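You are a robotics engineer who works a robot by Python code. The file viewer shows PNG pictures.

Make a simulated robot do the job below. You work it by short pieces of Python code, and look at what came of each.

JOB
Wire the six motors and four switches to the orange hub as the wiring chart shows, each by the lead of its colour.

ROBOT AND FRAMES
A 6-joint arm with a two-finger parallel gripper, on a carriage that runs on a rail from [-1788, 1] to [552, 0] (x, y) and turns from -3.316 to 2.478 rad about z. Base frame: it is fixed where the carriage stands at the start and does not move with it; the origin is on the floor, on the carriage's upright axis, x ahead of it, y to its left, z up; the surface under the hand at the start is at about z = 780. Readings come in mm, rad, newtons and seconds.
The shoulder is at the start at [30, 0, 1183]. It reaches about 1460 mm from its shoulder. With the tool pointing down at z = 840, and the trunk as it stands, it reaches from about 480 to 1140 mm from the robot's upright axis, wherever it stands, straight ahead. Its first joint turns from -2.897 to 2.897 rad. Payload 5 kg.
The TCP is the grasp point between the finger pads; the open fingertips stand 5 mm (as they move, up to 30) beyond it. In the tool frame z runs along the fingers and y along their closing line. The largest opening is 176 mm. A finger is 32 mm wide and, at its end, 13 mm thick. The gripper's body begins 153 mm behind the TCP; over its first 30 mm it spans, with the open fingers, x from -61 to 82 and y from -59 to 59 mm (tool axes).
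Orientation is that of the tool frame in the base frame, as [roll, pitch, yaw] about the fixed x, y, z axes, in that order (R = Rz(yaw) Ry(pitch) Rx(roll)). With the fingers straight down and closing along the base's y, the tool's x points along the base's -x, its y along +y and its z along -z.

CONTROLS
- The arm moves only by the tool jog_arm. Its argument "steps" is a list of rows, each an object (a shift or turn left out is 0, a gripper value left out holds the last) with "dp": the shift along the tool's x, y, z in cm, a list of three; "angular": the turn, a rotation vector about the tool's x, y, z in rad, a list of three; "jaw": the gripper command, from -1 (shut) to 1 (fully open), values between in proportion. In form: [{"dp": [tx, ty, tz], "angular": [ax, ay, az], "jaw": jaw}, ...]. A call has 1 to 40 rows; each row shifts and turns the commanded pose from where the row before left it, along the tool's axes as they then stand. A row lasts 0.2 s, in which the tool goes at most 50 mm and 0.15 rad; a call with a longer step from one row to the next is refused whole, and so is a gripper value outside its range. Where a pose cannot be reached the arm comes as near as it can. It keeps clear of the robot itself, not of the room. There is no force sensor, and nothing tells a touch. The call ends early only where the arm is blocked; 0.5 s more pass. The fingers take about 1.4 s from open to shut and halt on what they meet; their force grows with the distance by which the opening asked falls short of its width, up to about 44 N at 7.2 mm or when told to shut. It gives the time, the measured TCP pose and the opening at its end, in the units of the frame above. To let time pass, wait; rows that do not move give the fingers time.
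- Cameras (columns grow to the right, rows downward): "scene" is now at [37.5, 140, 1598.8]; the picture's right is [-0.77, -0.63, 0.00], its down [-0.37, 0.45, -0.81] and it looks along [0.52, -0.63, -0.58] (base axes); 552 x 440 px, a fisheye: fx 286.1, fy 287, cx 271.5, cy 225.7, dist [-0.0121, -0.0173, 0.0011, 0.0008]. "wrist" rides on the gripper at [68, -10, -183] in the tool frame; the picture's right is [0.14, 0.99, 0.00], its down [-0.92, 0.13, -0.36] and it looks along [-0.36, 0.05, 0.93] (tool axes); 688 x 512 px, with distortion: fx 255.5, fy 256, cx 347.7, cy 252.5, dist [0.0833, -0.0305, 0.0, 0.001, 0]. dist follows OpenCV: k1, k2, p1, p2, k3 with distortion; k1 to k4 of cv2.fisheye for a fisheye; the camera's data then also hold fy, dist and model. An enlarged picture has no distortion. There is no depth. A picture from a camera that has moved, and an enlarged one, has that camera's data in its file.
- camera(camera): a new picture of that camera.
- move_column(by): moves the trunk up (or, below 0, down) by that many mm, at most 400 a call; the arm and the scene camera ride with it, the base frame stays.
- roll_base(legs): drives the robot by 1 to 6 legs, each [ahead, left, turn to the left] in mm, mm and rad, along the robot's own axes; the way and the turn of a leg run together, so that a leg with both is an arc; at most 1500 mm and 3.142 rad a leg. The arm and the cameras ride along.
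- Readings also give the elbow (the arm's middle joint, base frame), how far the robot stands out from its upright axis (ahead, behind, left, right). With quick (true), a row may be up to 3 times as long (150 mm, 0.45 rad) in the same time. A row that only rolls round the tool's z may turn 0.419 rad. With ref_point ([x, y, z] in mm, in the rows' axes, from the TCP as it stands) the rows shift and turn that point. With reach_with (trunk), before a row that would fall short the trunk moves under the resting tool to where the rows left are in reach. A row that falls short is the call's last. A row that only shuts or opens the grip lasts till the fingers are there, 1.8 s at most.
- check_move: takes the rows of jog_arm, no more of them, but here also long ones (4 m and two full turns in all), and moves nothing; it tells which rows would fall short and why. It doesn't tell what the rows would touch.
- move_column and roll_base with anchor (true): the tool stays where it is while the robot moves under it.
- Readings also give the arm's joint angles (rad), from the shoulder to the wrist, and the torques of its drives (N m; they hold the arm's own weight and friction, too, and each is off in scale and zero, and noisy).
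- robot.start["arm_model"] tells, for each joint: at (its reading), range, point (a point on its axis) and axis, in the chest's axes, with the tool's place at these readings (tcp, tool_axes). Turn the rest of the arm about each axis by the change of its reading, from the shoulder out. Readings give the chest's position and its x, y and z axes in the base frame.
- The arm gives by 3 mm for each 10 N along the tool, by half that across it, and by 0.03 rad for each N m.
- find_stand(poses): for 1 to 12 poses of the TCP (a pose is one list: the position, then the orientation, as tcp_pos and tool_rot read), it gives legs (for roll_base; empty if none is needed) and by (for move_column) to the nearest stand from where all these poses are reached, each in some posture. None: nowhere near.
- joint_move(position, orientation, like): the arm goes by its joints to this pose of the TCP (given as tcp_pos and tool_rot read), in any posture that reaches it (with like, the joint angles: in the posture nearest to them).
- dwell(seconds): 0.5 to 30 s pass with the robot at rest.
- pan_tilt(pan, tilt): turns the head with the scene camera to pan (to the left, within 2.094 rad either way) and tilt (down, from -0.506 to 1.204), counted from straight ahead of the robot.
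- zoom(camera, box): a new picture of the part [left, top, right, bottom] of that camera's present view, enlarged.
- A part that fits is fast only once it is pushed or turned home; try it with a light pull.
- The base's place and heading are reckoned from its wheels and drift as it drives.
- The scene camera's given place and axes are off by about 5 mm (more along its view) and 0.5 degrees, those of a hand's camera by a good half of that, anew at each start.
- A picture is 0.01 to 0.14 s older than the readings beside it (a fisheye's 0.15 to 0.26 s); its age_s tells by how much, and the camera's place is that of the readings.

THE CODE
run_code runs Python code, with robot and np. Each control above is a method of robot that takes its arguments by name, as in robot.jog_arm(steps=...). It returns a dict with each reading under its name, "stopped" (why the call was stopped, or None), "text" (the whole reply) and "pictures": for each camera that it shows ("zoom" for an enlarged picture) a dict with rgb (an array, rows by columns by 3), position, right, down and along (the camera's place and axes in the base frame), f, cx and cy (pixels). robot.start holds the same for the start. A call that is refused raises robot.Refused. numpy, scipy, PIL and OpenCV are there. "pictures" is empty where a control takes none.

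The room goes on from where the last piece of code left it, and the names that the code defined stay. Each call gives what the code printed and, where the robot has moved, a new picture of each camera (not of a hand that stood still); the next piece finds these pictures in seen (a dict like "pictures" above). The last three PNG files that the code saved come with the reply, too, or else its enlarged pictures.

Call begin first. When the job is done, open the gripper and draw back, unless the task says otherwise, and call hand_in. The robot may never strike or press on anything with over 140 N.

Request:
begin()

```text
The code runs in /workdir/runs/start0.
time_s: 0.0
tcp_pos: [155.8, -805.6, 1051.4]
tool_rot: [-3.141, -0.001, -3.141]
width: 176.1
joint angles: [1.415, 0.663, 0.0, 1.644, 0.0, 0.834, -1.415]
joint torques: [2.24, -66.34, 1.84, -17.69, -0.56, -0.46, 0.11]
elbow: [97.6, -428.3, 1667.8]
trunk travel left (down, up): [-150.0, 200.0]
robot x, y, heading: [-1.6, -0.4, -0.001]
stands out: [782.0, 2018.0, 354.0, 925.0]
chest position: [-0.1, -0.3, 1183.4]
chest axes: [[1.0, 0.0, 0.0], [0.0, 1.0, 0.0], [0.0, 0.0, 1.0]]
head pan, tilt: [-0.883, 0.623]
at 0 s; pictures: scene, wrist
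```

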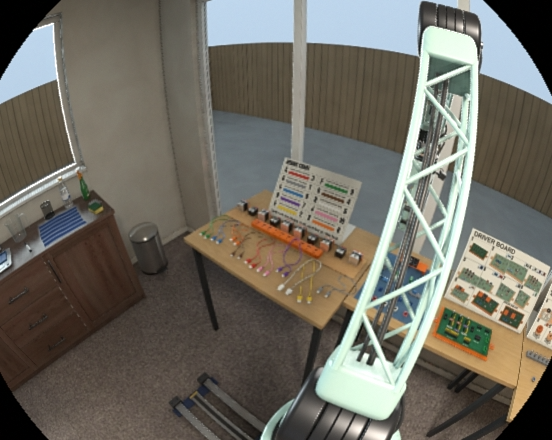

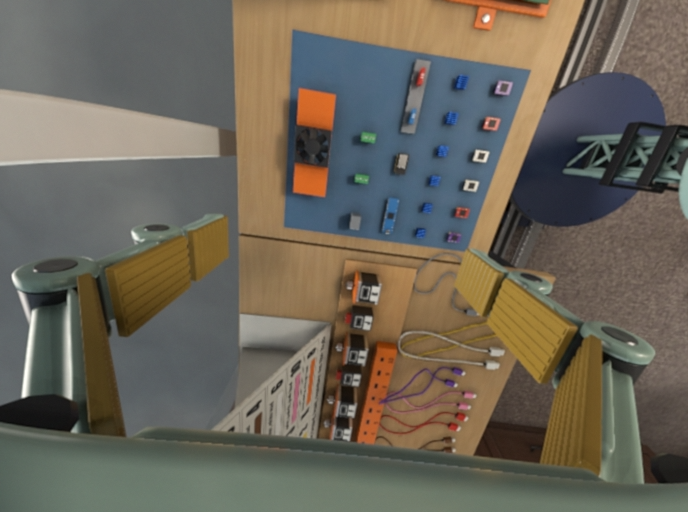

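```python
print(robot.start.keys())
print(robot.start['arm_model'])
for k,v in robot.start['pictures'].items():
    print(k,{a:(b if a!='rgb' else b.shape) for a,b in v.items()})
z1=robot.zoom(camera='scene',box=[265,150,370,245])
z2=robot.zoom(camera='scene',box=[185,185,375,335])
print(z1['text'])
print({a:(b if a!='rgb' else b.shape) for a,b in z1['pictures']['zoom'].items()})
```

```text
dict_keys(['stopped', 'text', 'time_s', 'tcp_pos', 'tool_rot', 'width', 'joint angles', 'joint torques', 'elbow', 'trunk travel left (down, up)', 'robot x, y, heading', 'stands out', 'chest position', 'chest axes', 'head pan, tilt', 'pictures', 'arm_model'])
{'at': [1.41546, 0.66375, 0.0, 1.64323, 0.0, 0.83462, -1.41546], 'range': [[-2.86234, 2.86234], [-1.46608, 2.05949], [0.0, 0.0], [0.03491, 2.56563], [-2.86234, 2.86234], [-2.00713, 2.00713], [-3.00197, 3.00197]], 'point': [[30.0, 0.0, -178.0], [30.0, 0.0, 0.0], [48.6, -118.6, 153.5], [97.4, -430.4, 484.0], [119.3, -570.4, 416.3], [156.0, -804.6, 201.5], [156.0, -804.6, 131.5]], 'axis': [[0.0, 0.0, -1.0], [0.988, 0.1547, 0.0], [0.0, 0.0, 0.0], [0.988, 0.1547, 0.0], [0.1147, -0.7321, -0.6714], [0.988, 0.1548, -0.0001], [-0.0001, 0.0, -1.0]], 'slides': [False, False, False, False, False, False, False], 'tcp': [156.0, -804.6, -131.5], 'tool_axes': [[-1.0, 0.0, 0.0001], [0.0, 1.0, 0.0], [-0.0001, 0.0, -1.0]]}
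scene {'position': array([  37.5,  140. , 1598.8]), 'right': array([-0.7726, -0.6349,  0.    ]), 'down': array([-0.3704,  0.4508, -0.8121]), 'along': array([ 0.5156, -0.6275, -0.5835]), 'f': 286.1, 'cx': 271.5, 'cy': 225.7, 'fy': 287.0, 'dist': array([-0.0121, -0.0173,  0.0011,  0.0008]), 'model': 'fisheye', 'age_s': 0.202, 'rgb': (440, 552, 3)}
wrist {'position': array([  89.1, -813.2, 1234.6]), 'right': array([-1.379e-01,  9.904e-01, -5.000e-04]), 'down': array([0.9232, 0.1287, 0.3621]), 'along': array([ 0.3587,  0.0495, -0.9321]), 'f': 255.5, 'cx': 347.7, 'cy': 252.5, 'fy': 256.0, 'dist': array([ 0.0833, -0.0305,  0.    ,  0.001 ,  0.    ]), 'model': 'radial', 'age_s': 0.023, 'rgb': (512, 688, 3)}
4.92 times; it has an f, cx and cy of its own
{'position': array([  37.5,  140. , 1598.8]), 'right': array([-0.7726, -0.6349,  0.    ]), 'down': array([-0.3704,  0.4508, -0.8121]), 'along': array([ 0.5156, -0.6275, -0.5835]), 'f': 1407.9, 'cx': 32.6, 'cy': 425.1, 'age_s': 0.202, 'rgb': (552, 552, 3)}
at 0 s; pictures: 002_zoom.png, 003_zoom.png
```

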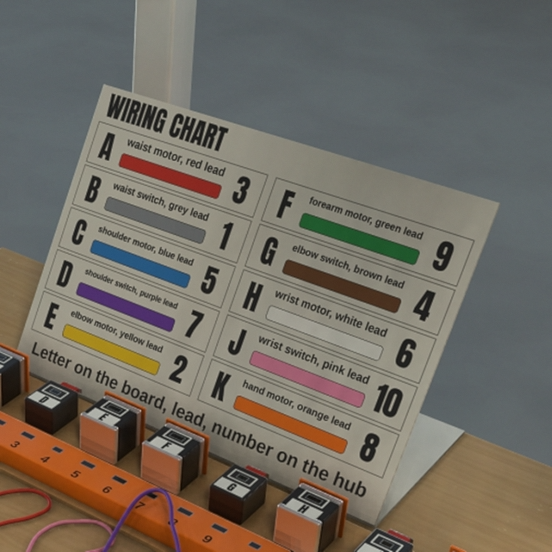

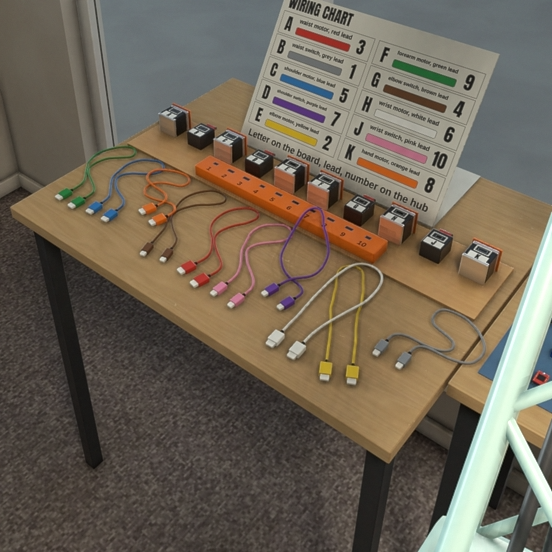

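```python
z1=robot.zoom(camera='wrist',box=[410,300,520,410])
z2=robot.zoom(camera='wrist',box=[315,260,425,370])
z3=robot.zoom(camera='scene',box=[265,255,340,320])
```

```text
at 0 s; pictures: 004_zoom.png, 005_zoom.png, 006_zoom.png
```

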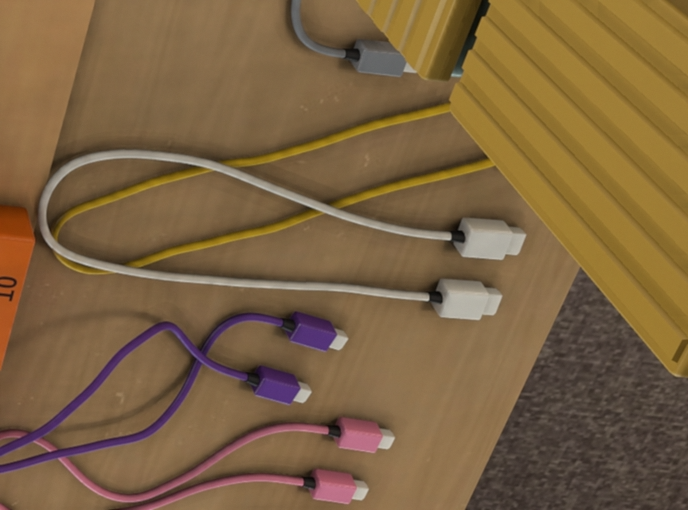

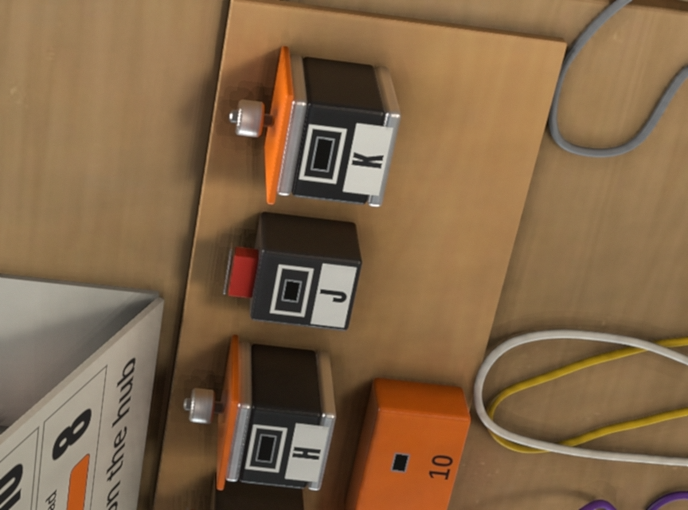

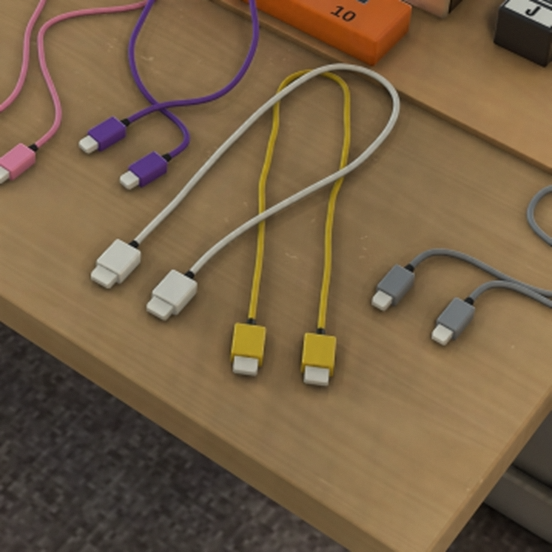

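```python
import cv2, json, pickle
from PIL import Image, ImageDraw
from scipy.spatial.transform import Rotation as Rot
from scipy.optimize import least_squares
np.set_printoptions(precision=2,suppress=True,linewidth=150)
def camR(p): return np.array([p['right'],p['down'],p['along']]).T
def camK(p): return np.array([[p['f'],0,p['cx']],[0,p.get('fy',p['f']),p['cy']],[0,0,1.]])
def rays(p,uv):
    uv=np.array(uv,float).reshape(-1,1,2)
    K=camK(p)
    if p.get('model')=='fisheye': n=cv2.fisheye.undistortPoints(uv,K,np.array(p['dist']))
    elif p.get('dist') is not None: n=cv2.undistortPointsIter(uv,K,np.array(p['dist']),None,None,(3,100,1e-9))
    else: n=(uv-np.array([p['cx'],p['cy']]))/np.array([K[0,0],K[1,1]])
    n=n.reshape(-1,2); d=np.c_[n,np.ones(len(n))]@camR(p).T
    return d/np.linalg.norm(d,axis=1)[:,None]
def onz(p,uv,z):
    d=rays(p,uv); t=(z-p['position'][2])/d[:,2]
    return p['position']+d*t[:,None]
def proj(p,X):
    X=np.array(X,float).reshape(-1,3); c=(X-p['position'])@camR(p); K=camK(p)
    if p.get('model')=='fisheye': return cv2.fisheye.projectPoints(c.reshape(-1,1,3),np.zeros(3),np.zeros(3),K,np.array(p['dist']))[0].reshape(-1,2)
    D=p.get('dist'); D=np.zeros(5) if D is None else np.array(D)
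    return cv2.projectPoints(c,np.zeros(3),np.zeros(3),K,D)[0].reshape(-1,2)
def tri(obs):
    A=np.zeros((3,3));b=np.zeros(3)
    for p,uv in obs:
        d=rays(p,uv)[0]; M=np.eye(3)-np.outer(d,d); A+=M;b+=M@p['position']
    X=np.linalg.solve(A,b)
    return X,[float(np.linalg.norm(np.cross(X-p['position'],rays(p,uv)[0]))) for p,uv in obs]
S=robot.start['pictures']['scene'];W=robot.start['pictures']['wrist']
print('table corners',onz(S,[[185,238],[319,330],[268,191]],780))
zz=z2['pictures']['zoom']
print('K',tri([(zz,[323,154]),(S,[357,256])]))
print('white plugs',onz(z1['pictures']['zoom'],[[485,238],[460,298]],790),onz(z3['pictures']['zoom'],[[173,290],[117,260]],790))
print('green',onz(S,[[203,234]],785))
print(robot.start['text'])
a=robot.zoom(camera='wrist',box=[90,190,250,350]);b=robot.zoom(camera='wrist',box=[440,230,600,390])
```

```text
table corners [[1016.46 -400.74  780.  ]
 [ 254.06 -376.73  780.  ]
 [1000.37 -999.14  780.  ]]
K (array([ 312.01, -749.19,  830.01]), [4.751407523479922, 4.751407523479911])
white plugs [[ 439.4  -449.04  790.  ]
 [ 474.96 -448.68  790.  ]] [[ 435.72 -449.23  790.  ]
 [ 471.26 -446.93  790.  ]]
green [[ 966.51 -474.96  785.  ]]
time_s: 0.0
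tcp_pos: [155.8, -805.6, 1051.4]
tool_rot: [-3.141, -0.001, -3.141]
width: 176.1
joint angles: [1.415, 0.663, 0.0, 1.644, 0.0, 0.834, -1.415]
joint torques: [2.24, -66.34, 1.84, -17.69, -0.56, -0.46, 0.11]
elbow: [97.6, -428.3, 1667.8]
trunk travel left (down, up): [-150.0, 200.0]
robot x, y, heading: [-1.6, -0.4, -0.001]
stands out: [782.0, 2018.0, 354.0, 925.0]
chest position: [-0.1, -0.3, 1183.4]
chest axes: [[1.0, 0.0, 0.0], [0.0, 1.0, 0.0], [0.0, 0.0, 1.0]]
head pan, tilt: [-0.883, 0.623]
at 0 s; pictures: 007_zoom.png, 008_zoom.png
```

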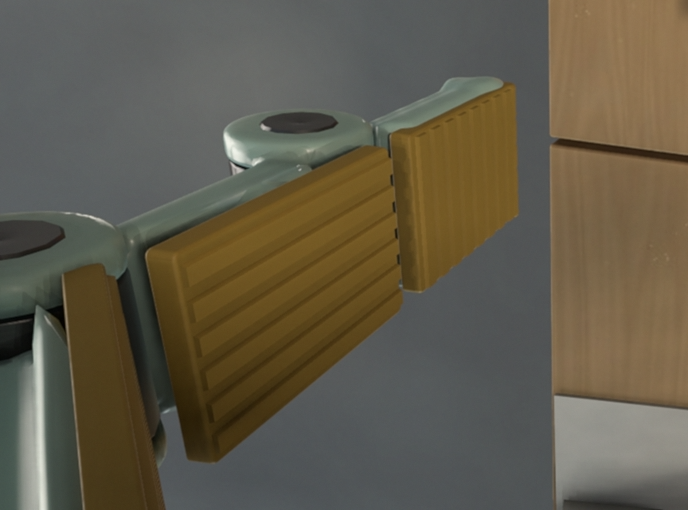

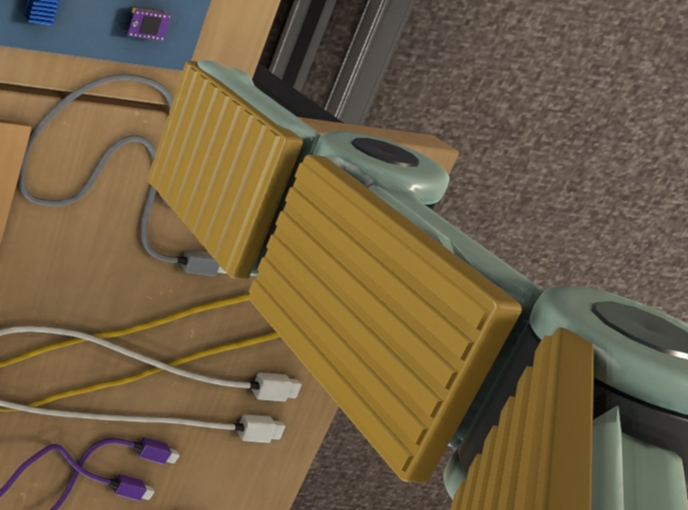

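```python
class G: pass
g=G(); g.r=robot.start; g.jaw=1.0; g.log=[]
def Rm(e): return Rot.from_euler('xyz',e).as_matrix()
def pose(r=None):
    r=r or g.r
    return np.array(r['tcp_pos'],float),Rm(r['tool_rot'])
def upd(r):
    g.r=r
    g.log.append({k:r[k] for k in r if k not in('pictures','text')})
    if r.get('stopped'): print('STOPPED:',r['stopped'])
    return r
def Rtool(tilt,yaw=0.):
    # tilt deg: + fingers point to +y (before yaw); yaw deg about world z
    R0=np.array([[0,1,0],[1,0,0],[0,0,-1.]]).T
    return Rot.from_euler('z',yaw,degrees=True).as_matrix()@Rot.from_euler('x',tilt,degrees=True).as_matrix()@R0
def mkrows(p0,R0,wps,step=30.,astep=0.12,jaw=None):
    rows=[]
    for p1,R1 in wps:
        p1=np.array(p1,float)
        rv=Rot.from_matrix(R0.T@R1).as_rotvec()
        n=int(max(1,np.ceil(np.linalg.norm(p1-p0)/step),np.ceil(np.linalg.norm(rv)/astep)))
        Rc=R0
        for i in range(n):
            row={'dp':[float(v) for v in Rc.T@((p1-p0)/n)/10],'angular':[float(v) for v in rv/n]}
            if jaw is not None: row['jaw']=float(jaw)
            rows.append(row); Rc=Rc@Rot.from_rotvec(rv/n).as_matrix()
        p0,R0=p1,R1
    return rows
def st(r=None):
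    r=r or g.r
    p,R=pose(r)
    print('t',r['time_s'],'p',p,'z',R[:,2].round(3),'y',R[:,1].round(3),'w',r['width'],'q',np.array(r['joint angles']),'trunk',r['trunk travel left (down, up)'])
p0,R0=pose()
rows=mkrows(p0,R0,[([156,-560,1110],R0),([156,-560,1110],Rtool(0))])
print(robot.check_move(steps=rows)['text'])
r=upd(robot.jog_arm(steps=rows)); st(); print(r['text']); print(r['pictures'].keys())
```

```text
every row is in reach
t 5.0 p [ 156.  -558.7 1110.4] z [-0.    0.01 -1.  ] y [ 1. -0. -0.] w 176.1 q [ 1.35  0.32  0.    2.15 -0.    0.67  0.23] trunk [-150.0, 200.0]
time_s: 5.0
tcp_pos: [156.0, -558.7, 1110.4]
tool_rot: [-3.14, -0.005, 1.569]
width: 176.1
joint angles: [1.347, 0.321, 0.0, 2.154, -0.002, 0.67, 0.227]
joint torques: [2.35, -43.69, 1.42, -15.6, -0.45, -0.41, 0.16]
elbow: [84.6, -241.0, 1788.0]
joints allow a turn about the tool's z of: [2.793, -3.142]
trunk travel left (down, up): [-150.0, 200.0]
robot x, y, heading: [-1.6, -0.4, -0.001]
stands out: [782.0, 2018.0, 354.0, 625.0]
chest position: [-0.1, -0.3, 1183.4]
chest axes: [[1.0, 0.0, 0.0], [0.0, 1.0, 0.0], [0.0, 0.0, 1.0]]
head pan, tilt: [-0.883, 0.623]
dict_keys([])
at 5 s; pictures: scene, wrist
```

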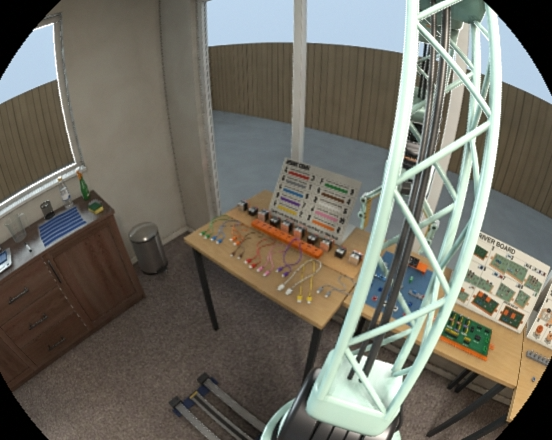

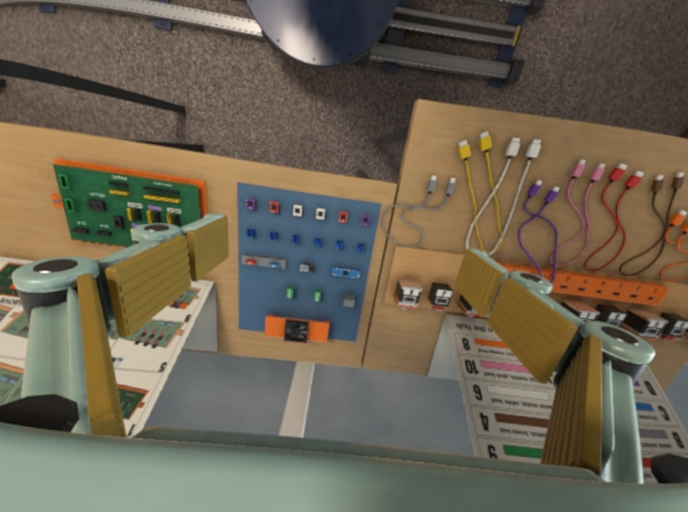

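```python
AM=robot.start['arm_model']
Q0=np.array(AM['at']);RNG=np.array(AM['range']);PT=np.array(AM['point']);AX=np.array(AM['axis'])
J=[0,1,3,4,5,6]
def fk(q,chest,full=False):
    R=np.eye(3);t=np.zeros(3);pts=[]
    for i in J:
        pts.append(R@PT[i]+t+chest)
        a=AX[i]/np.linalg.norm(AX[i]); Ri=Rot.from_rotvec(a*(q[i]-Q0[i])).as_matrix()
        t=t+R@(PT[i]-Ri@PT[i]); R=R@Ri
    p=R@np.array(AM['tcp'])+t+chest; Rt=R@np.array(AM['tool_axes']).T
    return (p,Rt,np.array(pts)) if full else (p,Rt)
def ik(p,R,chest,q0):
    def f(x):
        q=np.zeros(7);q[J]=x; pp,RR=fk(q,chest)
        return np.r_[pp-p,300*Rot.from_matrix(RR@R.T).as_rotvec()]
    s=least_squares(f,np.clip(np.array(q0)[J],RNG[J,0]+1e-3,RNG[J,1]-1e-3),bounds=(RNG[J,0],RNG[J,1]))
    q=np.zeros(7);q[J]=s.x
    return q,np.linalg.norm(s.fun)
print(fk(np.array(g.r['joint angles']),np.array(g.r['chest position'])))
for bx in [250,400,540]:
  for cz in [1183,1380]:
    print('base',bx,cz)
    for p,t in [([320,-480,815],45),([960,-480,815],45),([600,-480,815],0),([600,-480,815],45),([312,-730,880],-45),([950,-730,880],-45),([600,-640,860],-45),([600,-640,860],-30)]:
        q,e=ik(np.array(p),Rtool(t),np.array([bx,0,cz]),g.r['joint angles'])
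        print('  ',p,t,q,round(e,1))
```

```text
(array([ 156.58, -558.83, 1110.8 ]), array([[ 0.,  1., -0.],
       [ 1., -0.,  0.],
       [ 0., -0., -1.]]))
base 250 1183
   [320, -480, 815] 45 [1.51 0.99 0.   1.93 0.05 1.01 0.01] 0.0
   [960, -480, 815] 45 [0.81 1.23 0.   1.14 0.52 1.42 0.51] 0.0
   [600, -480, 815] 0 [0.98 0.78 0.   2.27 0.   0.09 0.59] 0.0
   [600, -480, 815] 45 [1.15 1.03 0.   1.76 0.33 1.11 0.16] 0.0
   [312, -730, 880] -45 [ 1.51  0.83  0.    2.44  0.06 -0.91  0.01] 0.0
   [950, -730, 880] -45 [ 0.64  0.98  0.    1.65  1.53 -0.61 -0.75] 0.0
   [600, -640, 860] -45 [ 0.9   0.87  0.    2.39  0.61 -0.88  0.09] 0.0
   [600, -640, 860] -30 [ 0.98  0.78  0.    2.28  0.69 -0.46 -0.1 ] 0.0
base 250 1380
   [320, -480, 815] 45 [1.51 1.29 0.   1.78 0.05 0.86 0.01] 0.0
   [960, -480, 815] 45 [0.81 1.5  0.   0.95 0.52 1.35 0.47] 0.0
   [600, -480, 815] 0 [ 0.98  1.12  0.    2.17  0.   -0.16  0.59] 0.0
   [600, -480, 815] 45 [1.15 1.32 0.   1.61 0.35 0.98 0.1 ] 0.0
   [312, -730, 880] -45 [ 1.51  1.2   0.    2.3   0.05 -1.15  0.03] 0.0
   [950, -730, 880] -45 [ 0.64  1.25  0.    1.55  1.31 -0.63 -0.48] 0.0
   [600, -640, 860] -45 [ 0.9   1.23  0.    2.25  0.53 -1.06  0.23] 0.0
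   [600, -640, 860] -30 [ 0.98  1.12  0.    2.18  0.47 -0.67  0.15] 0.0
base 400 1183
   [320, -480, 815] 45 [ 1.72  1.    0.    1.91 -0.13  1.02 -0.04] 0.0
   [960, -480, 815] 45 [0.93 1.12 0.   1.47 0.46 1.27 0.34] 0.0
   [600, -480, 815] 0 [ 1.23  0.77  0.    2.41  0.   -0.04  0.34] 0.0
   [600, -480, 815] 45 [1.34 1.   0.   1.88 0.19 1.04 0.07] 0.0
   [312, -730, 880] -45 [ 1.81  0.83  0.    2.41 -0.21 -0.88 -0.03] 0.0
   [950, -730, 880] -45 [ 0.76  0.9   0.    1.94  1.1  -0.61 -0.38] 0.0
   [600, -640, 860] -45 [ 1.17  0.89  0.    2.55  0.32 -1.06  0.13] 0.0
   [600, -640, 860] -30 [ 1.23  0.77  0.    2.43  0.32 -0.57  0.03] 0.0
base 400 1380
   [320, -480, 815] 45 [ 1.72  1.29  0.    1.76 -0.14  0.87 -0.02] 0.0
   [960, -480, 815] 45 [0.93 1.39 0.   1.31 0.48 1.17 0.28] 0.0
   [600, -480, 815] 0 [ 1.23  1.14  0.    2.31  0.   -0.31  0.34] 0.0
   [600, -480, 815] 45 [1.34 1.3  0.   1.73 0.21 0.9  0.03] 0.0
   [312, -730, 880] -45 [ 1.81  1.2   0.    2.28 -0.18 -1.12 -0.09] 0.0
   [950, -730, 880] -45 [ 0.76  1.19  0.    1.84  0.9  -0.71 -0.12] 0.0
   [600, -640, 860] -45 [ 1.17  1.28  0.    2.39  0.29 -1.28  0.2 ] 0.0
   [600, -640, 860] -30 [ 1.23  1.14  0.    2.32  0.23 -0.83  0.15] 0.0
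base 540 1183
   [320, -480, 815] 45 [ 1.91  1.02  0.    1.83 -0.27  1.07 -0.11] 0.0
   [960, -480, 815] 45 [1.07 1.05 0.   1.68 0.38 1.16 0.21] 0.0
   [600, -480, 815] 0 [ 1.51  0.76  0.    2.47  0.   -0.1   0.06] 0.0
   [600, -480, 815] 45 [1.53 0.99 0.   1.93 0.04 1.01 0.01] 0.0
   [312, -730, 880] -45 [ 2.05  0.83  0.    2.3  -0.48 -0.78  0.  ] 0.0
   [950, -730, 880] -45 [ 0.92  0.85  0.    2.16  0.75 -0.69 -0.12] 0.0
   [600, -640, 860] -45 [ 1.49  0.88  0.    2.57  0.07 -1.05  0.02] 20.6
   [600, -640, 860] -30 [ 1.51  0.76  0.    2.49  0.05 -0.63  0.01] 0.0
base 540 1380
   [320, -480, 815] 45 [ 1.91  1.3   0.    1.68 -0.29  0.94 -0.07] 0.0
   [960, -480, 815] 45 [1.07 1.33 0.   1.53 0.4  1.04 0.15] 0.0
   [600, -480, 815] 0 [ 1.51  1.15  0.    2.36  0.   -0.38  0.06] 0.0
   [600, -480, 815] 45 [1.53 1.29 0.   1.78 0.04 0.86 0.  ] 0.0
   [312, -730, 880] -45 [ 2.05  1.18  0.    2.18 -0.4  -0.99 -0.12] 0.0
   [950, -730, 880] -45 [ 0.92  1.18  0.    2.05  0.61 -0.85  0.07] 0.0
   [600, -640, 860] -45 [ 1.5   1.31  0.    2.45  0.05 -1.4   0.04] 0.0
   [600, -640, 860] -30 [ 1.51  1.16  0.    2.38  0.04 -0.92  0.03] 0.0
at 5 s; pictures: none, as the robot has not moved
```

```python
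r=upd(robot.move_column(by=150)); st()
r=upd(robot.roll_base(legs=[[400,0,0]])); st(); print(r['text'])
r=upd(robot.pan_tilt(pan=-1.1,tilt=0.9))
```

```text
t 7.4 p [ 156.8 -559.2 1258.4] z [-0.  0. -1.] y [ 1.  0. -0.] w 176.1 q [ 1.35  0.32  0.    2.15 -0.    0.67  0.22] trunk [-300.0, 50.0]
t 10.2 p [ 559.9 -558.7 1258.5] z [-0.  0. -1.] y [ 1.    0.01 -0.  ] w 176.1 q [ 1.35  0.32  0.    2.15 -0.    0.67  0.22] trunk [-300.0, 50.0]
time_s: 10.2
tcp_pos: [559.9, -558.7, 1258.5]
tool_rot: [-3.14, -0.004, 1.578]
width: 176.1
joint angles: [1.347, 0.323, 0.0, 2.154, -0.002, 0.67, 0.222]
joint torques: [2.95, -44.44, 2.13, -16.06, -0.56, -0.52, 0.11]
elbow: [486.9, -242.5, 1936.9]
trunk travel left (down, up): [-300.0, 50.0]
robot x, y, heading: [398.1, 0.5, 0.003]
stands out: [382.0, 2419.0, 354.0, 626.0]
chest position: [401.2, -0.7, 1332.7]
chest axes: [[1.0, 0.0034, -0.0001], [-0.0034, 1.0, 0.0], [0.0001, 0.0, 1.0]]
head pan, tilt: [-0.883, 0.623]
at 11 s; pictures: scene, wrist
```

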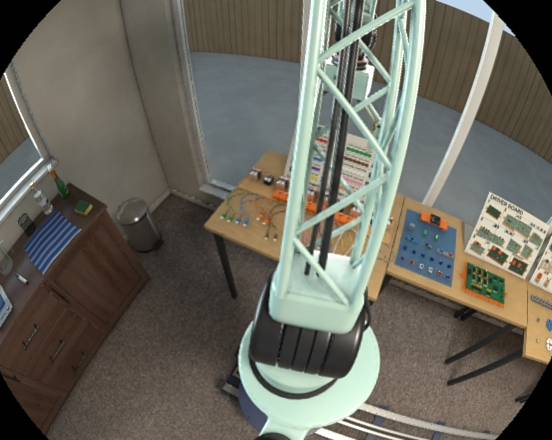

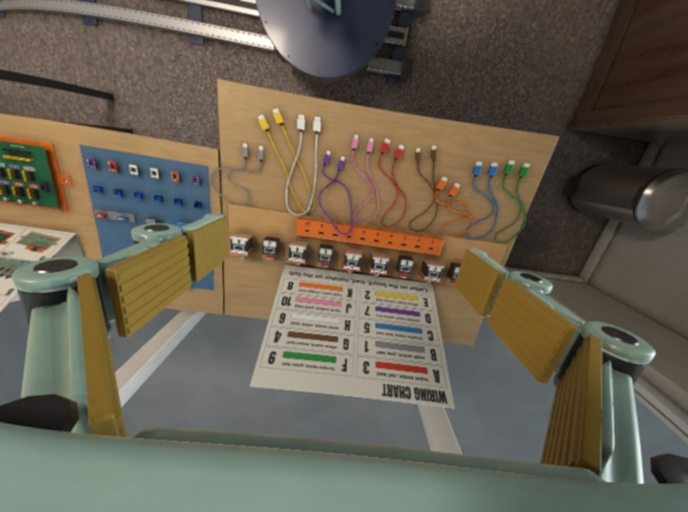

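```python
r=upd(robot.roll_base(legs=[[0,0,-1.573]],anchor=True)); st(); print(r['text'])
r=upd(robot.pan_tilt(pan=0.1,tilt=0.95))
```

```text
t 24.4 p [ 560.8 -558.2 1259.5] z [-0.01  0.01 -1.  ] y [ 1.    0.01 -0.01] w 176.1 q [-0.29  0.3   0.    2.2  -0.01  0.65  0.29] trunk [-300.0, 50.0]
time_s: 24.4
tcp_pos: [560.8, -558.2, 1259.5]
tool_rot: [-3.134, -0.006, 1.582]
width: 176.1
joint angles: [-0.293, 0.298, 0.0, 2.196, -0.007, 0.654, 0.293]
joint torques: [2.82, -42.22, 1.23, -15.98, -0.59, -0.62, 0.16]
elbow: [467.2, -254.1, 1940.4]
trunk travel left (down, up): [-300.0, 50.0]
robot x, y, heading: [396.8, -3.2, -1.561]
stands out: [628.0, 247.0, 383.0, 2419.0]
chest position: [401.4, -0.5, 1332.7]
chest axes: [[0.0064, -1.0, 0.0001], [1.0, 0.0064, -0.0001], [0.0001, 0.0001, 1.0]]
head pan, tilt: [-1.1, 0.901]
at 26 s; pictures: scene, wrist
```

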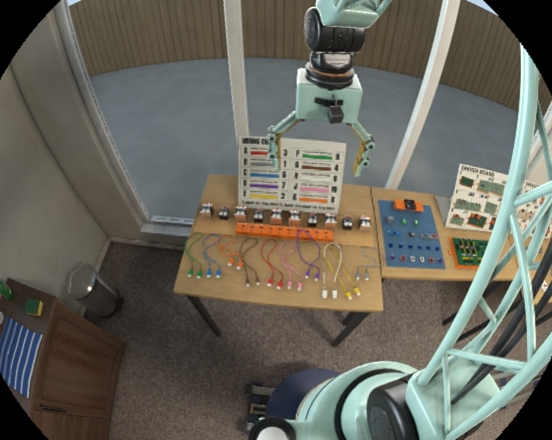

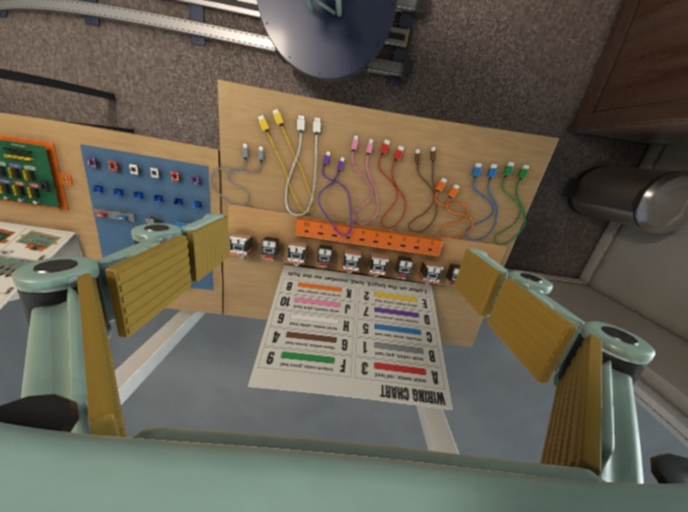

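```python
def chestT(r=None):
    r=r or g.r
    C=np.array(r['chest axes']).T
    return np.array(r['chest position']),Rot.from_matrix(C).as_matrix()
def fk(q,ch=None,full=False):
    c,C=ch or chestT()
    R=np.eye(3);t=np.zeros(3);pts=[]
    for i in J:
        pts.append(C@(R@PT[i]+t)+c)
        a=AX[i]/np.linalg.norm(AX[i]); Ri=Rot.from_rotvec(a*(q[i]-Q0[i])).as_matrix()
        t=t+R@(PT[i]-Ri@PT[i]); R=R@Ri
    p=C@(R@np.array(AM['tcp'])+t)+c; Rt=Rot.from_matrix(C@R@np.array(AM['tool_axes']).T).as_matrix()
    return (p,Rt,np.array(pts)) if full else (p,Rt)
def ik(p,R,q0=None,ch=None):
    ch=ch or chestT()
    if q0 is None: q0=g.r['joint angles']
    def f(x):
        q=np.zeros(7);q[J]=x; pp,RR=fk(q,ch)
        return np.r_[pp-p,300*Rot.from_matrix(RR@R.T).as_rotvec()]
    s=least_squares(f,np.clip(np.array(q0)[J],RNG[J,0]+1e-3,RNG[J,1]-1e-3),bounds=(RNG[J,0],RNG[J,1]))
    q=np.zeros(7);q[J]=s.x
    return q,np.linalg.norm(s.fun)
print(fk(np.array(g.r['joint angles'])))
def jaw(w=None,cmd=None,n=1):
    c=cmd if cmd is not None else 2*w/176.-1
    g.jaw=c
    return upd(robot.jog_arm(steps=[{'jaw':float(c)}]*n))
def cam(c='wrist'):
    return robot.camera(camera=c)['pictures'][c]
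def zoom(c,box):
    return robot.zoom(camera=c,box=[int(round(v)) for v in box])['pictures']['zoom']
def zoomat(c,X,half,base=None):
    b=base or cam(c); u,v=proj(b,X)[0]
    Wd,H=(688,512) if c=='wrist' else (552,440)
    hx=half; hy=half*(512/688 if c=='wrist' else 1)
    u=np.clip(u,hx,Wd-hx);v=np.clip(v,hy,H-hy)
    return zoom(c,[u-hx,v-hy,u+hx,v+hy])
g.n=0
def save(im,name=None,scale=1):
    if isinstance(im,dict): im=im['rgb']
    if isinstance(im,np.ndarray): im=Image.fromarray(np.ascontiguousarray(im).astype(np.uint8))
    if scale!=1: im=im.resize((int(im.width*scale),int(im.height*scale)),Image.LANCZOS)
    g.n+=1; fn=f'v{g.n:04d}_{name or "im"}.png'; im.save(fn); return fn
zo=zoom('scene',[255,0,400,185])
jaw(30); st()
zc=zoom('scene',[255,30,400,205])
zw=zoom('wrist',[260,170,430,330])
```

```text
(array([ 562.61, -557.85, 1259.51]), array([[-0.01,  1.  , -0.01],
       [ 1.  ,  0.01,  0.  ],
       [ 0.  , -0.01, -1.  ]]))
t 27.7 p [ 560.6 -558.4 1259.5] z [-0.01  0.01 -1.  ] y [ 1.    0.01 -0.01] w 30.1 q [-0.29  0.3   0.    2.2  -0.01  0.65  0.29] trunk [-300.0, 50.0]
at 28 s; pictures: scene, wrist, 019_zoom.png, 021_zoom.png, 022_zoom.png
```

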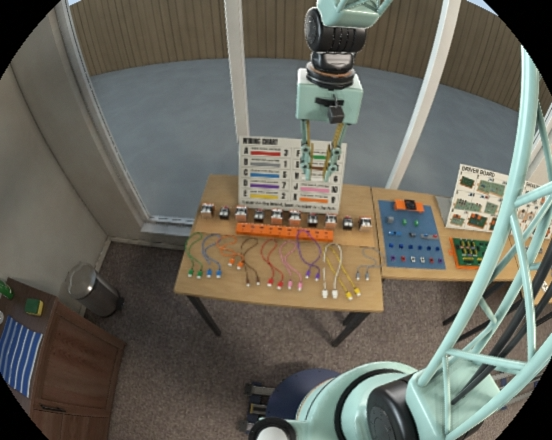

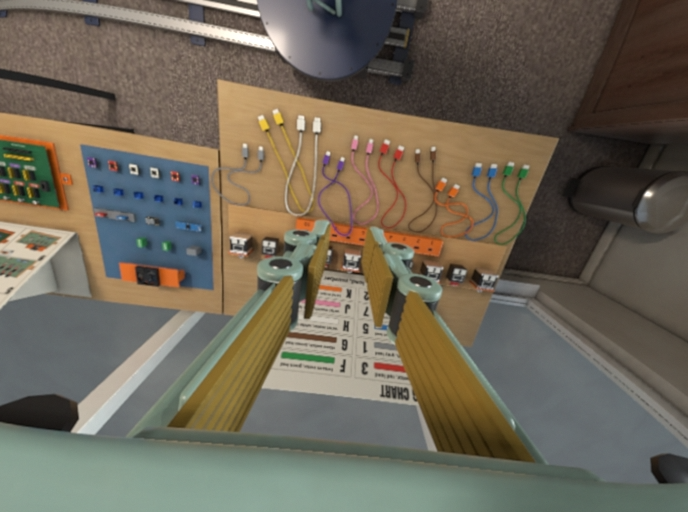

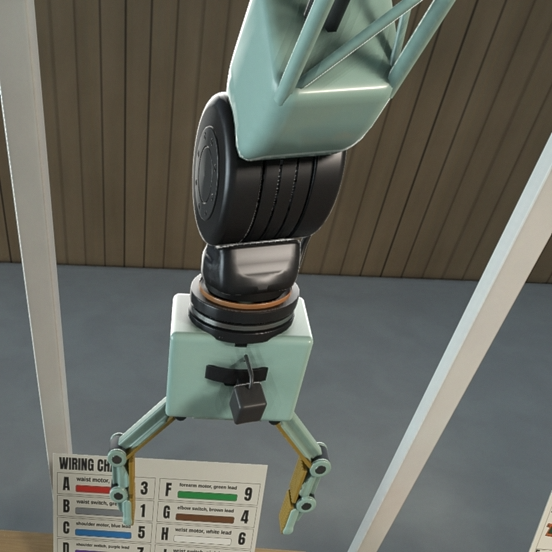

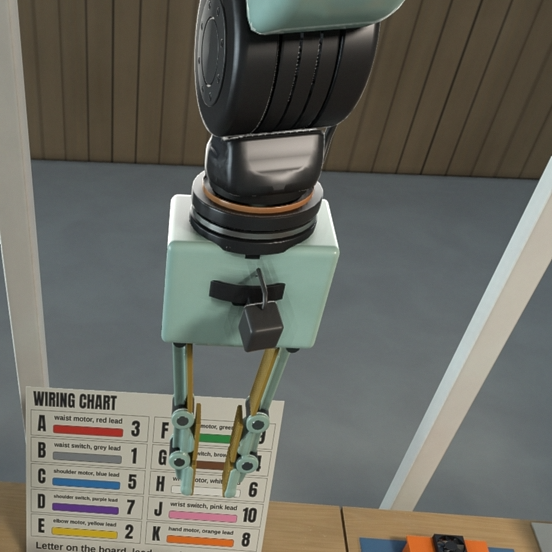

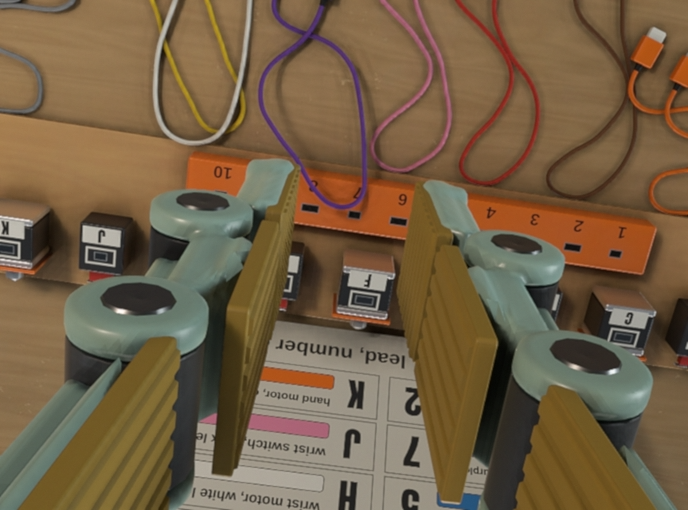

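```python
def go(p=None,R=None,step=35.,astep=0.12,jw=None,via=(),show=False):
    p0,R0=pose()
    p=p0 if p is None else np.array(p,float); R=R0 if R is None else R
    rows=mkrows(p0,R0,list(via)+[(p,R)],step,astep,jw)
    if jw is not None: g.jaw=jw
    for i in range(0,len(rows),40):
        r=upd(robot.jog_arm(steps=rows[i:i+40]))
        if r['stopped']: break
    p1,R1=pose()
    e=p1-p; er=Rot.from_matrix(R1@R.T).as_rotvec()
    if show or np.linalg.norm(e)>3 or np.linalg.norm(er)>0.02: print('go err',e,er.round(4))
    return r
def snap(c='wrist',box=None):
    p=cam(c) if box is None else zoom(c,box)
    p['tcp']=pose(); return p
sv=[]
jaw(cmd=1)
for x in [400,560,720,880]:
    go([x,-570,910],Rtool(0),show=True); st()
    a=snap(); b=snap(box=[224,190,464,370]); c=snap(box=[204,30,484,238])
    sv.append((a,b,c))
save(sv[0][1]);save(sv[1][1]);save(sv[2][1])
```

```text
go err [1.  1.3 0.7] [-0.   -0.    0.01]
t 32.0 p [ 401.  -568.7  910.7] z [ 0. -0. -1.] y [1.   0.01 0.  ] w 175.9 q [ 0.01  0.87  0.    2.33 -0.04 -0.07  0.04] trunk [-300.0, 50.0]
go err [ 1.9 -0.7 -1.8] [ 0.    0.   -0.01]
t 33.5 p [ 561.9 -570.7  908.2] z [-0.01  0.   -1.  ] y [ 1.   -0.01 -0.01] w 175.9 q [-0.28  0.88  0.    2.28  0.14 -0.02  0.16] trunk [-300.0, 50.0]
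go err [ 0.5 -2.7 -0.6] [-0.  0. -0.]
t 35.2 p [ 720.5 -572.7  909.4] z [-0. -0. -1.] y [ 1. -0. -0.] w 175.9 q [-0.53  0.89  0.    2.14 -0.02  0.11  0.56] trunk [-300.0, 50.0]
go err [-1.3  3.2  1.7] [-0.    0.01  0.  ]
t 36.6 p [ 878.7 -566.8  911.7] z [-0.01 -0.   -1.  ] y [ 1.    0.   -0.01] w 175.9 q [-0.72  0.93  0.    1.93 -0.03  0.29  0.76] trunk [-300.0, 50.0]
at 37 s; pictures: scene, wrist, v0001_im.png, v0002_im.png, v0003_im.png
```

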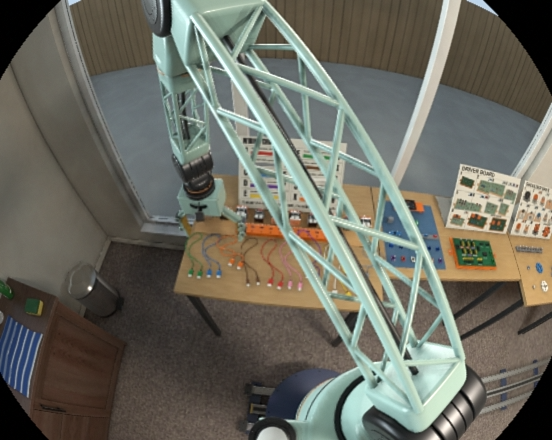

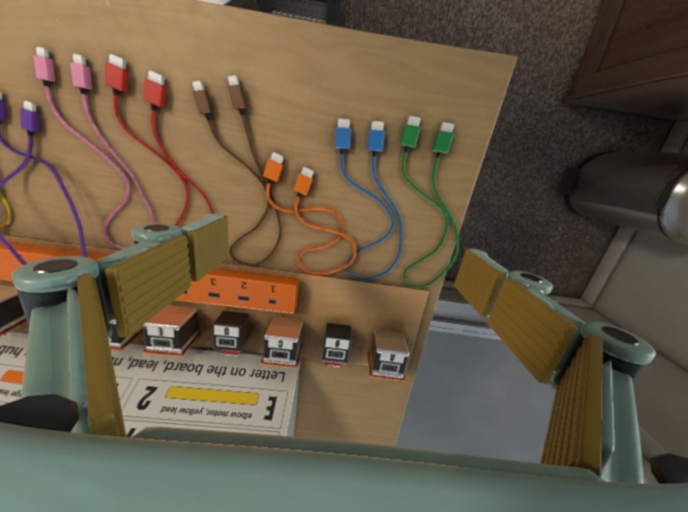

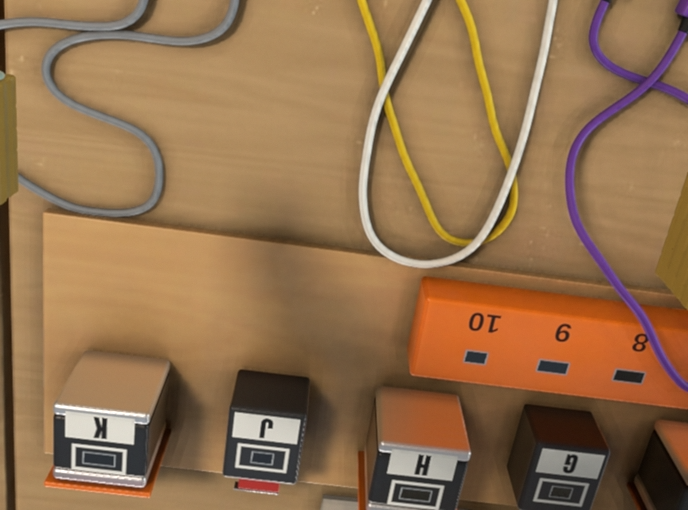

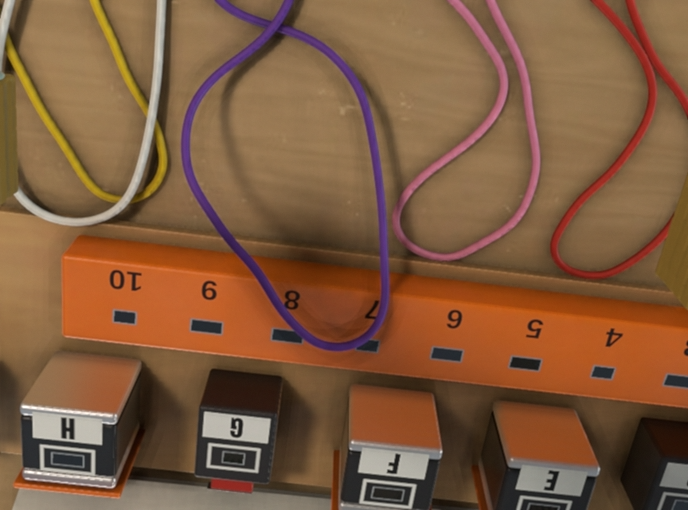

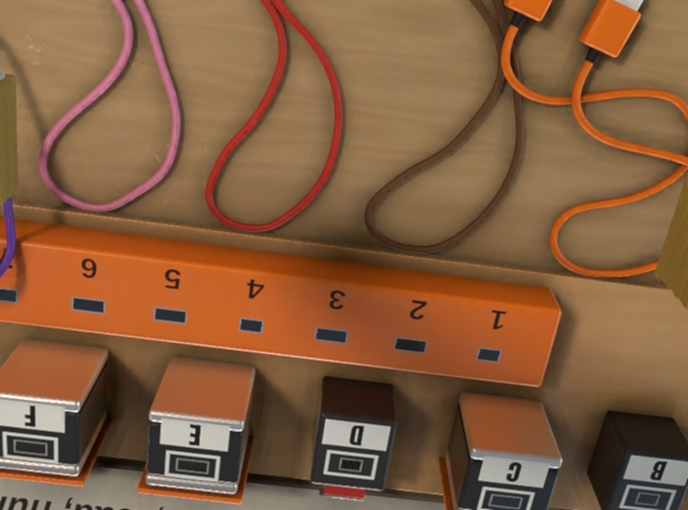

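```python
print(tri([(sv[0][1],[476,357]),(sv[1][1],[124,317])]))
print(tri([(sv[0][1],[553,367]),(sv[1][1],[206,327])]))
print(tri([(sv[1][1],[446,354]),(sv[2][1],[88,305])]))
print(tri([(sv[1][1],[603,372]),(sv[2][1],[251,325])]))
print('1',tri([(sv[2][1],[489,355]),(sv[3][0],[274,301])]))
print('H',tri([(sv[0][1],[415,495]),(sv[1][1],[68,460])]))
print('G',tri([(sv[0][1],[560,492]),(sv[1][1],[232,458])]))
print('F',tri([(sv[1][1],[386,494]),(sv[2][1],[29,447])]))
sc=seen['scene']
print('chart top',tri([(S,[285,158]),(sc,[239,136])]),tri([(S,[362,182]),(sc,[346,143])]))
print('chart bottom',onz(sv[3][0],[[299,366]],780))
save(sv[0][2]);save(sv[1][2]);save(sv[3][2])
```

```text
(array([ 474.27, -685.54,  815.77]), [0.31567232446746374, 0.3156723244674605])
(array([ 509.94, -685.95,  815.68]), [0.31678740074594386, 0.31678740074594064])
(array([ 617.62, -688.61,  810.41]), [0.28339078941954293, 0.28339078941928736])
(array([ 690.18, -688.51,  810.74]), [0.25791367323346137, 0.2579136732332091])
1 (array([ 798.64, -687.98,  811.06]), [0.5383633382666037, 0.5383633382666726])
H (array([ 456.22, -750.24,  834.35]), [0.44951950467260293, 0.4495195046723636])
G (array([ 527.03, -749.6 ,  823.23]), [0.34443839996049636, 0.34443839996031034])
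F (array([ 598.88, -752.66,  831.04]), [0.4130704723649266, 0.413070472364859])
chart top (array([ 842.76, -948.44, 1048.64]), [0.7179988104614367, 0.7179988104612213]) (array([ 422.68, -956.99, 1050.42]), [0.2667403505749405, 0.2667403505751508])
chart bottom [[ 834.72 -820.15  780.  ]]
at 37 s; pictures: v0004_im.png, v0005_im.png, v0006_im.png
```

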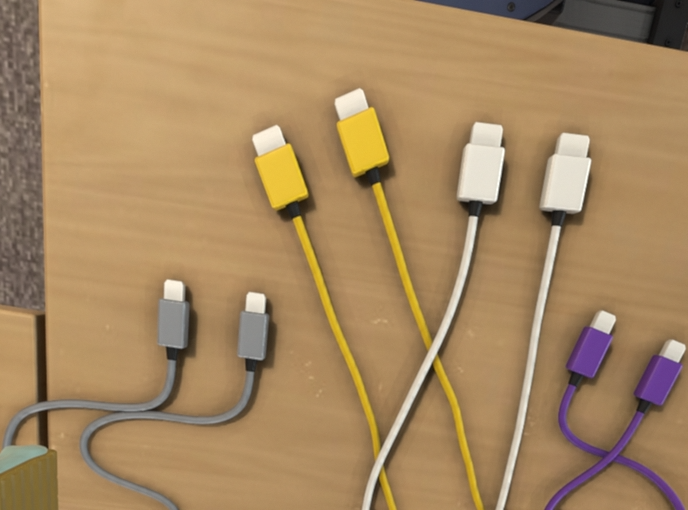

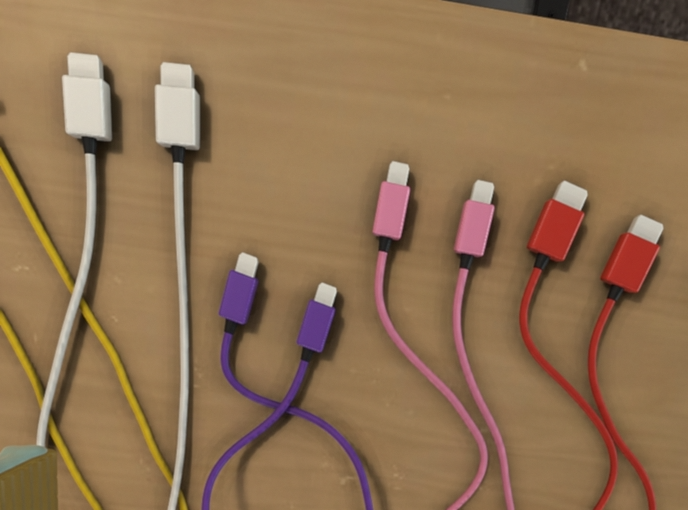

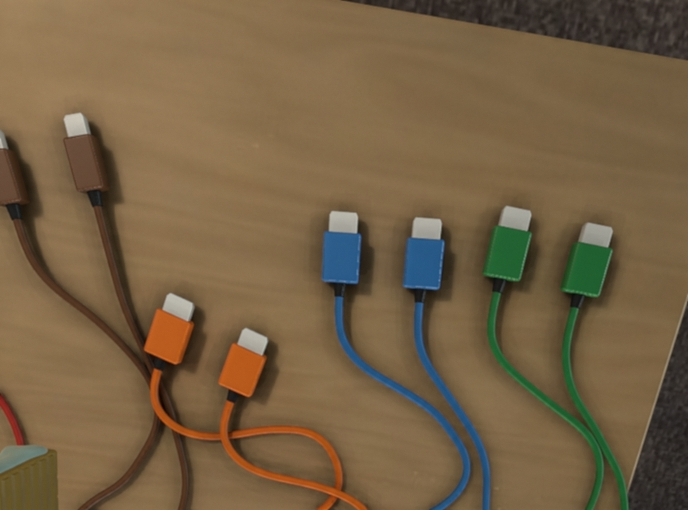

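```python
def jm(p,R,like=None):
    kw=dict(position=[float(v) for v in p],orientation=[float(v) for v in Rot.from_matrix(R).as_euler('xyz')])
    if like is not None: kw['like']=[float(v) for v in like]
    r=upd(robot.joint_move(**kw)); g.cmd=(np.array(p,float),R.copy()); return r
def err(tag=''):
    p1,R1=pose(); e=p1-g.cmd[0]; er=Rot.from_matrix(R1@g.cmd[1].T).as_rotvec()
    return e,er
def perr(tag=''):
    e,er=err(); print(tag,'err',e.round(2),(er*1000).round(1),'mrad')
def runrows(rows):
    for i in range(0,len(rows),40):
        r=upd(robot.jog_arm(steps=rows[i:i+40]))
        if r['stopped']: print(r['text']); raise RuntimeError('stopped')
    return r
def go(p=None,R=None,step=35.,astep=0.12,jw=None,via=(),show=False):
    p0,R0=g.cmd
    p=p0 if p is None else np.array(p,float); R=R0 if R is None else R
    rows=mkrows(p0,R0,list(via)+[(p,R)],step,astep,jw)
    if jw is not None: g.jaw=jw
    r=runrows(rows); g.cmd=(p.copy(),R.copy())
    e,er=err()
    if show or np.linalg.norm(e)>3 or np.linalg.norm(er)>0.02: perr('go')
    return r
jm([860,-570,930],Rtool(0),like=g.r['joint angles']); perr('jm'); st()
cal=[]
for p,R in [([800,-600,920],Rtool(-15)),([720,-640,900],Rtool(-30)),([640,-660,920],Rtool(-40))]:
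    go(p,R,show=True); st()
    a=snap(); b=snap(box=[224,170,464,350]); cal.append((a,b))
    save(b)
```

```text
jm err [-0.2  1.4  0.1] [-2.  -2.6  0.2] mrad
t 37.4 p [ 859.8 -568.6  930.1] z [ 0. -0. -1.] y [1. 0. 0.] w 175.9 q [-0.7   0.9   0.    1.97  0.01  0.27  0.69] trunk [-300.0, 50.0]
go err [-1.9  1.5  2. ] [ 3.8 -2.5  2.9] mrad
t 39.8 p [ 798.1 -598.5  922. ] z [ 0.   -0.26 -0.97] y [1. 0. 0.] w 175.9 q [-0.68  0.89  0.    2.15 -2.1   0.19  2.78] trunk [-300.0, 50.0]
go err [53.8 26.  15.6] [181.6  11.1   1.3] mrad
t 40.7 p [ 773.8 -614.   915.6] z [-0.01 -0.34 -0.94] y [ 1.    0.   -0.01] w 175.9 q [-0.67  0.91  0.    2.19 -2.36  0.31  3.02] trunk [-300.0, 50.0]
go err [117.3  39.1   0.1] [330.   21.1  -2.4] mrad
t 41.3 p [ 757.3 -620.9  920.1] z [-0.02 -0.36 -0.93] y [ 1.    0.   -0.02] w 175.9 q [-0.65  0.9   0.    2.21 -2.38  0.35  3.02] trunk [-300.0, 50.0]
at 41 s; pictures: scene, wrist, v0007_im.png, v0008_im.png, v0009_im.png
```

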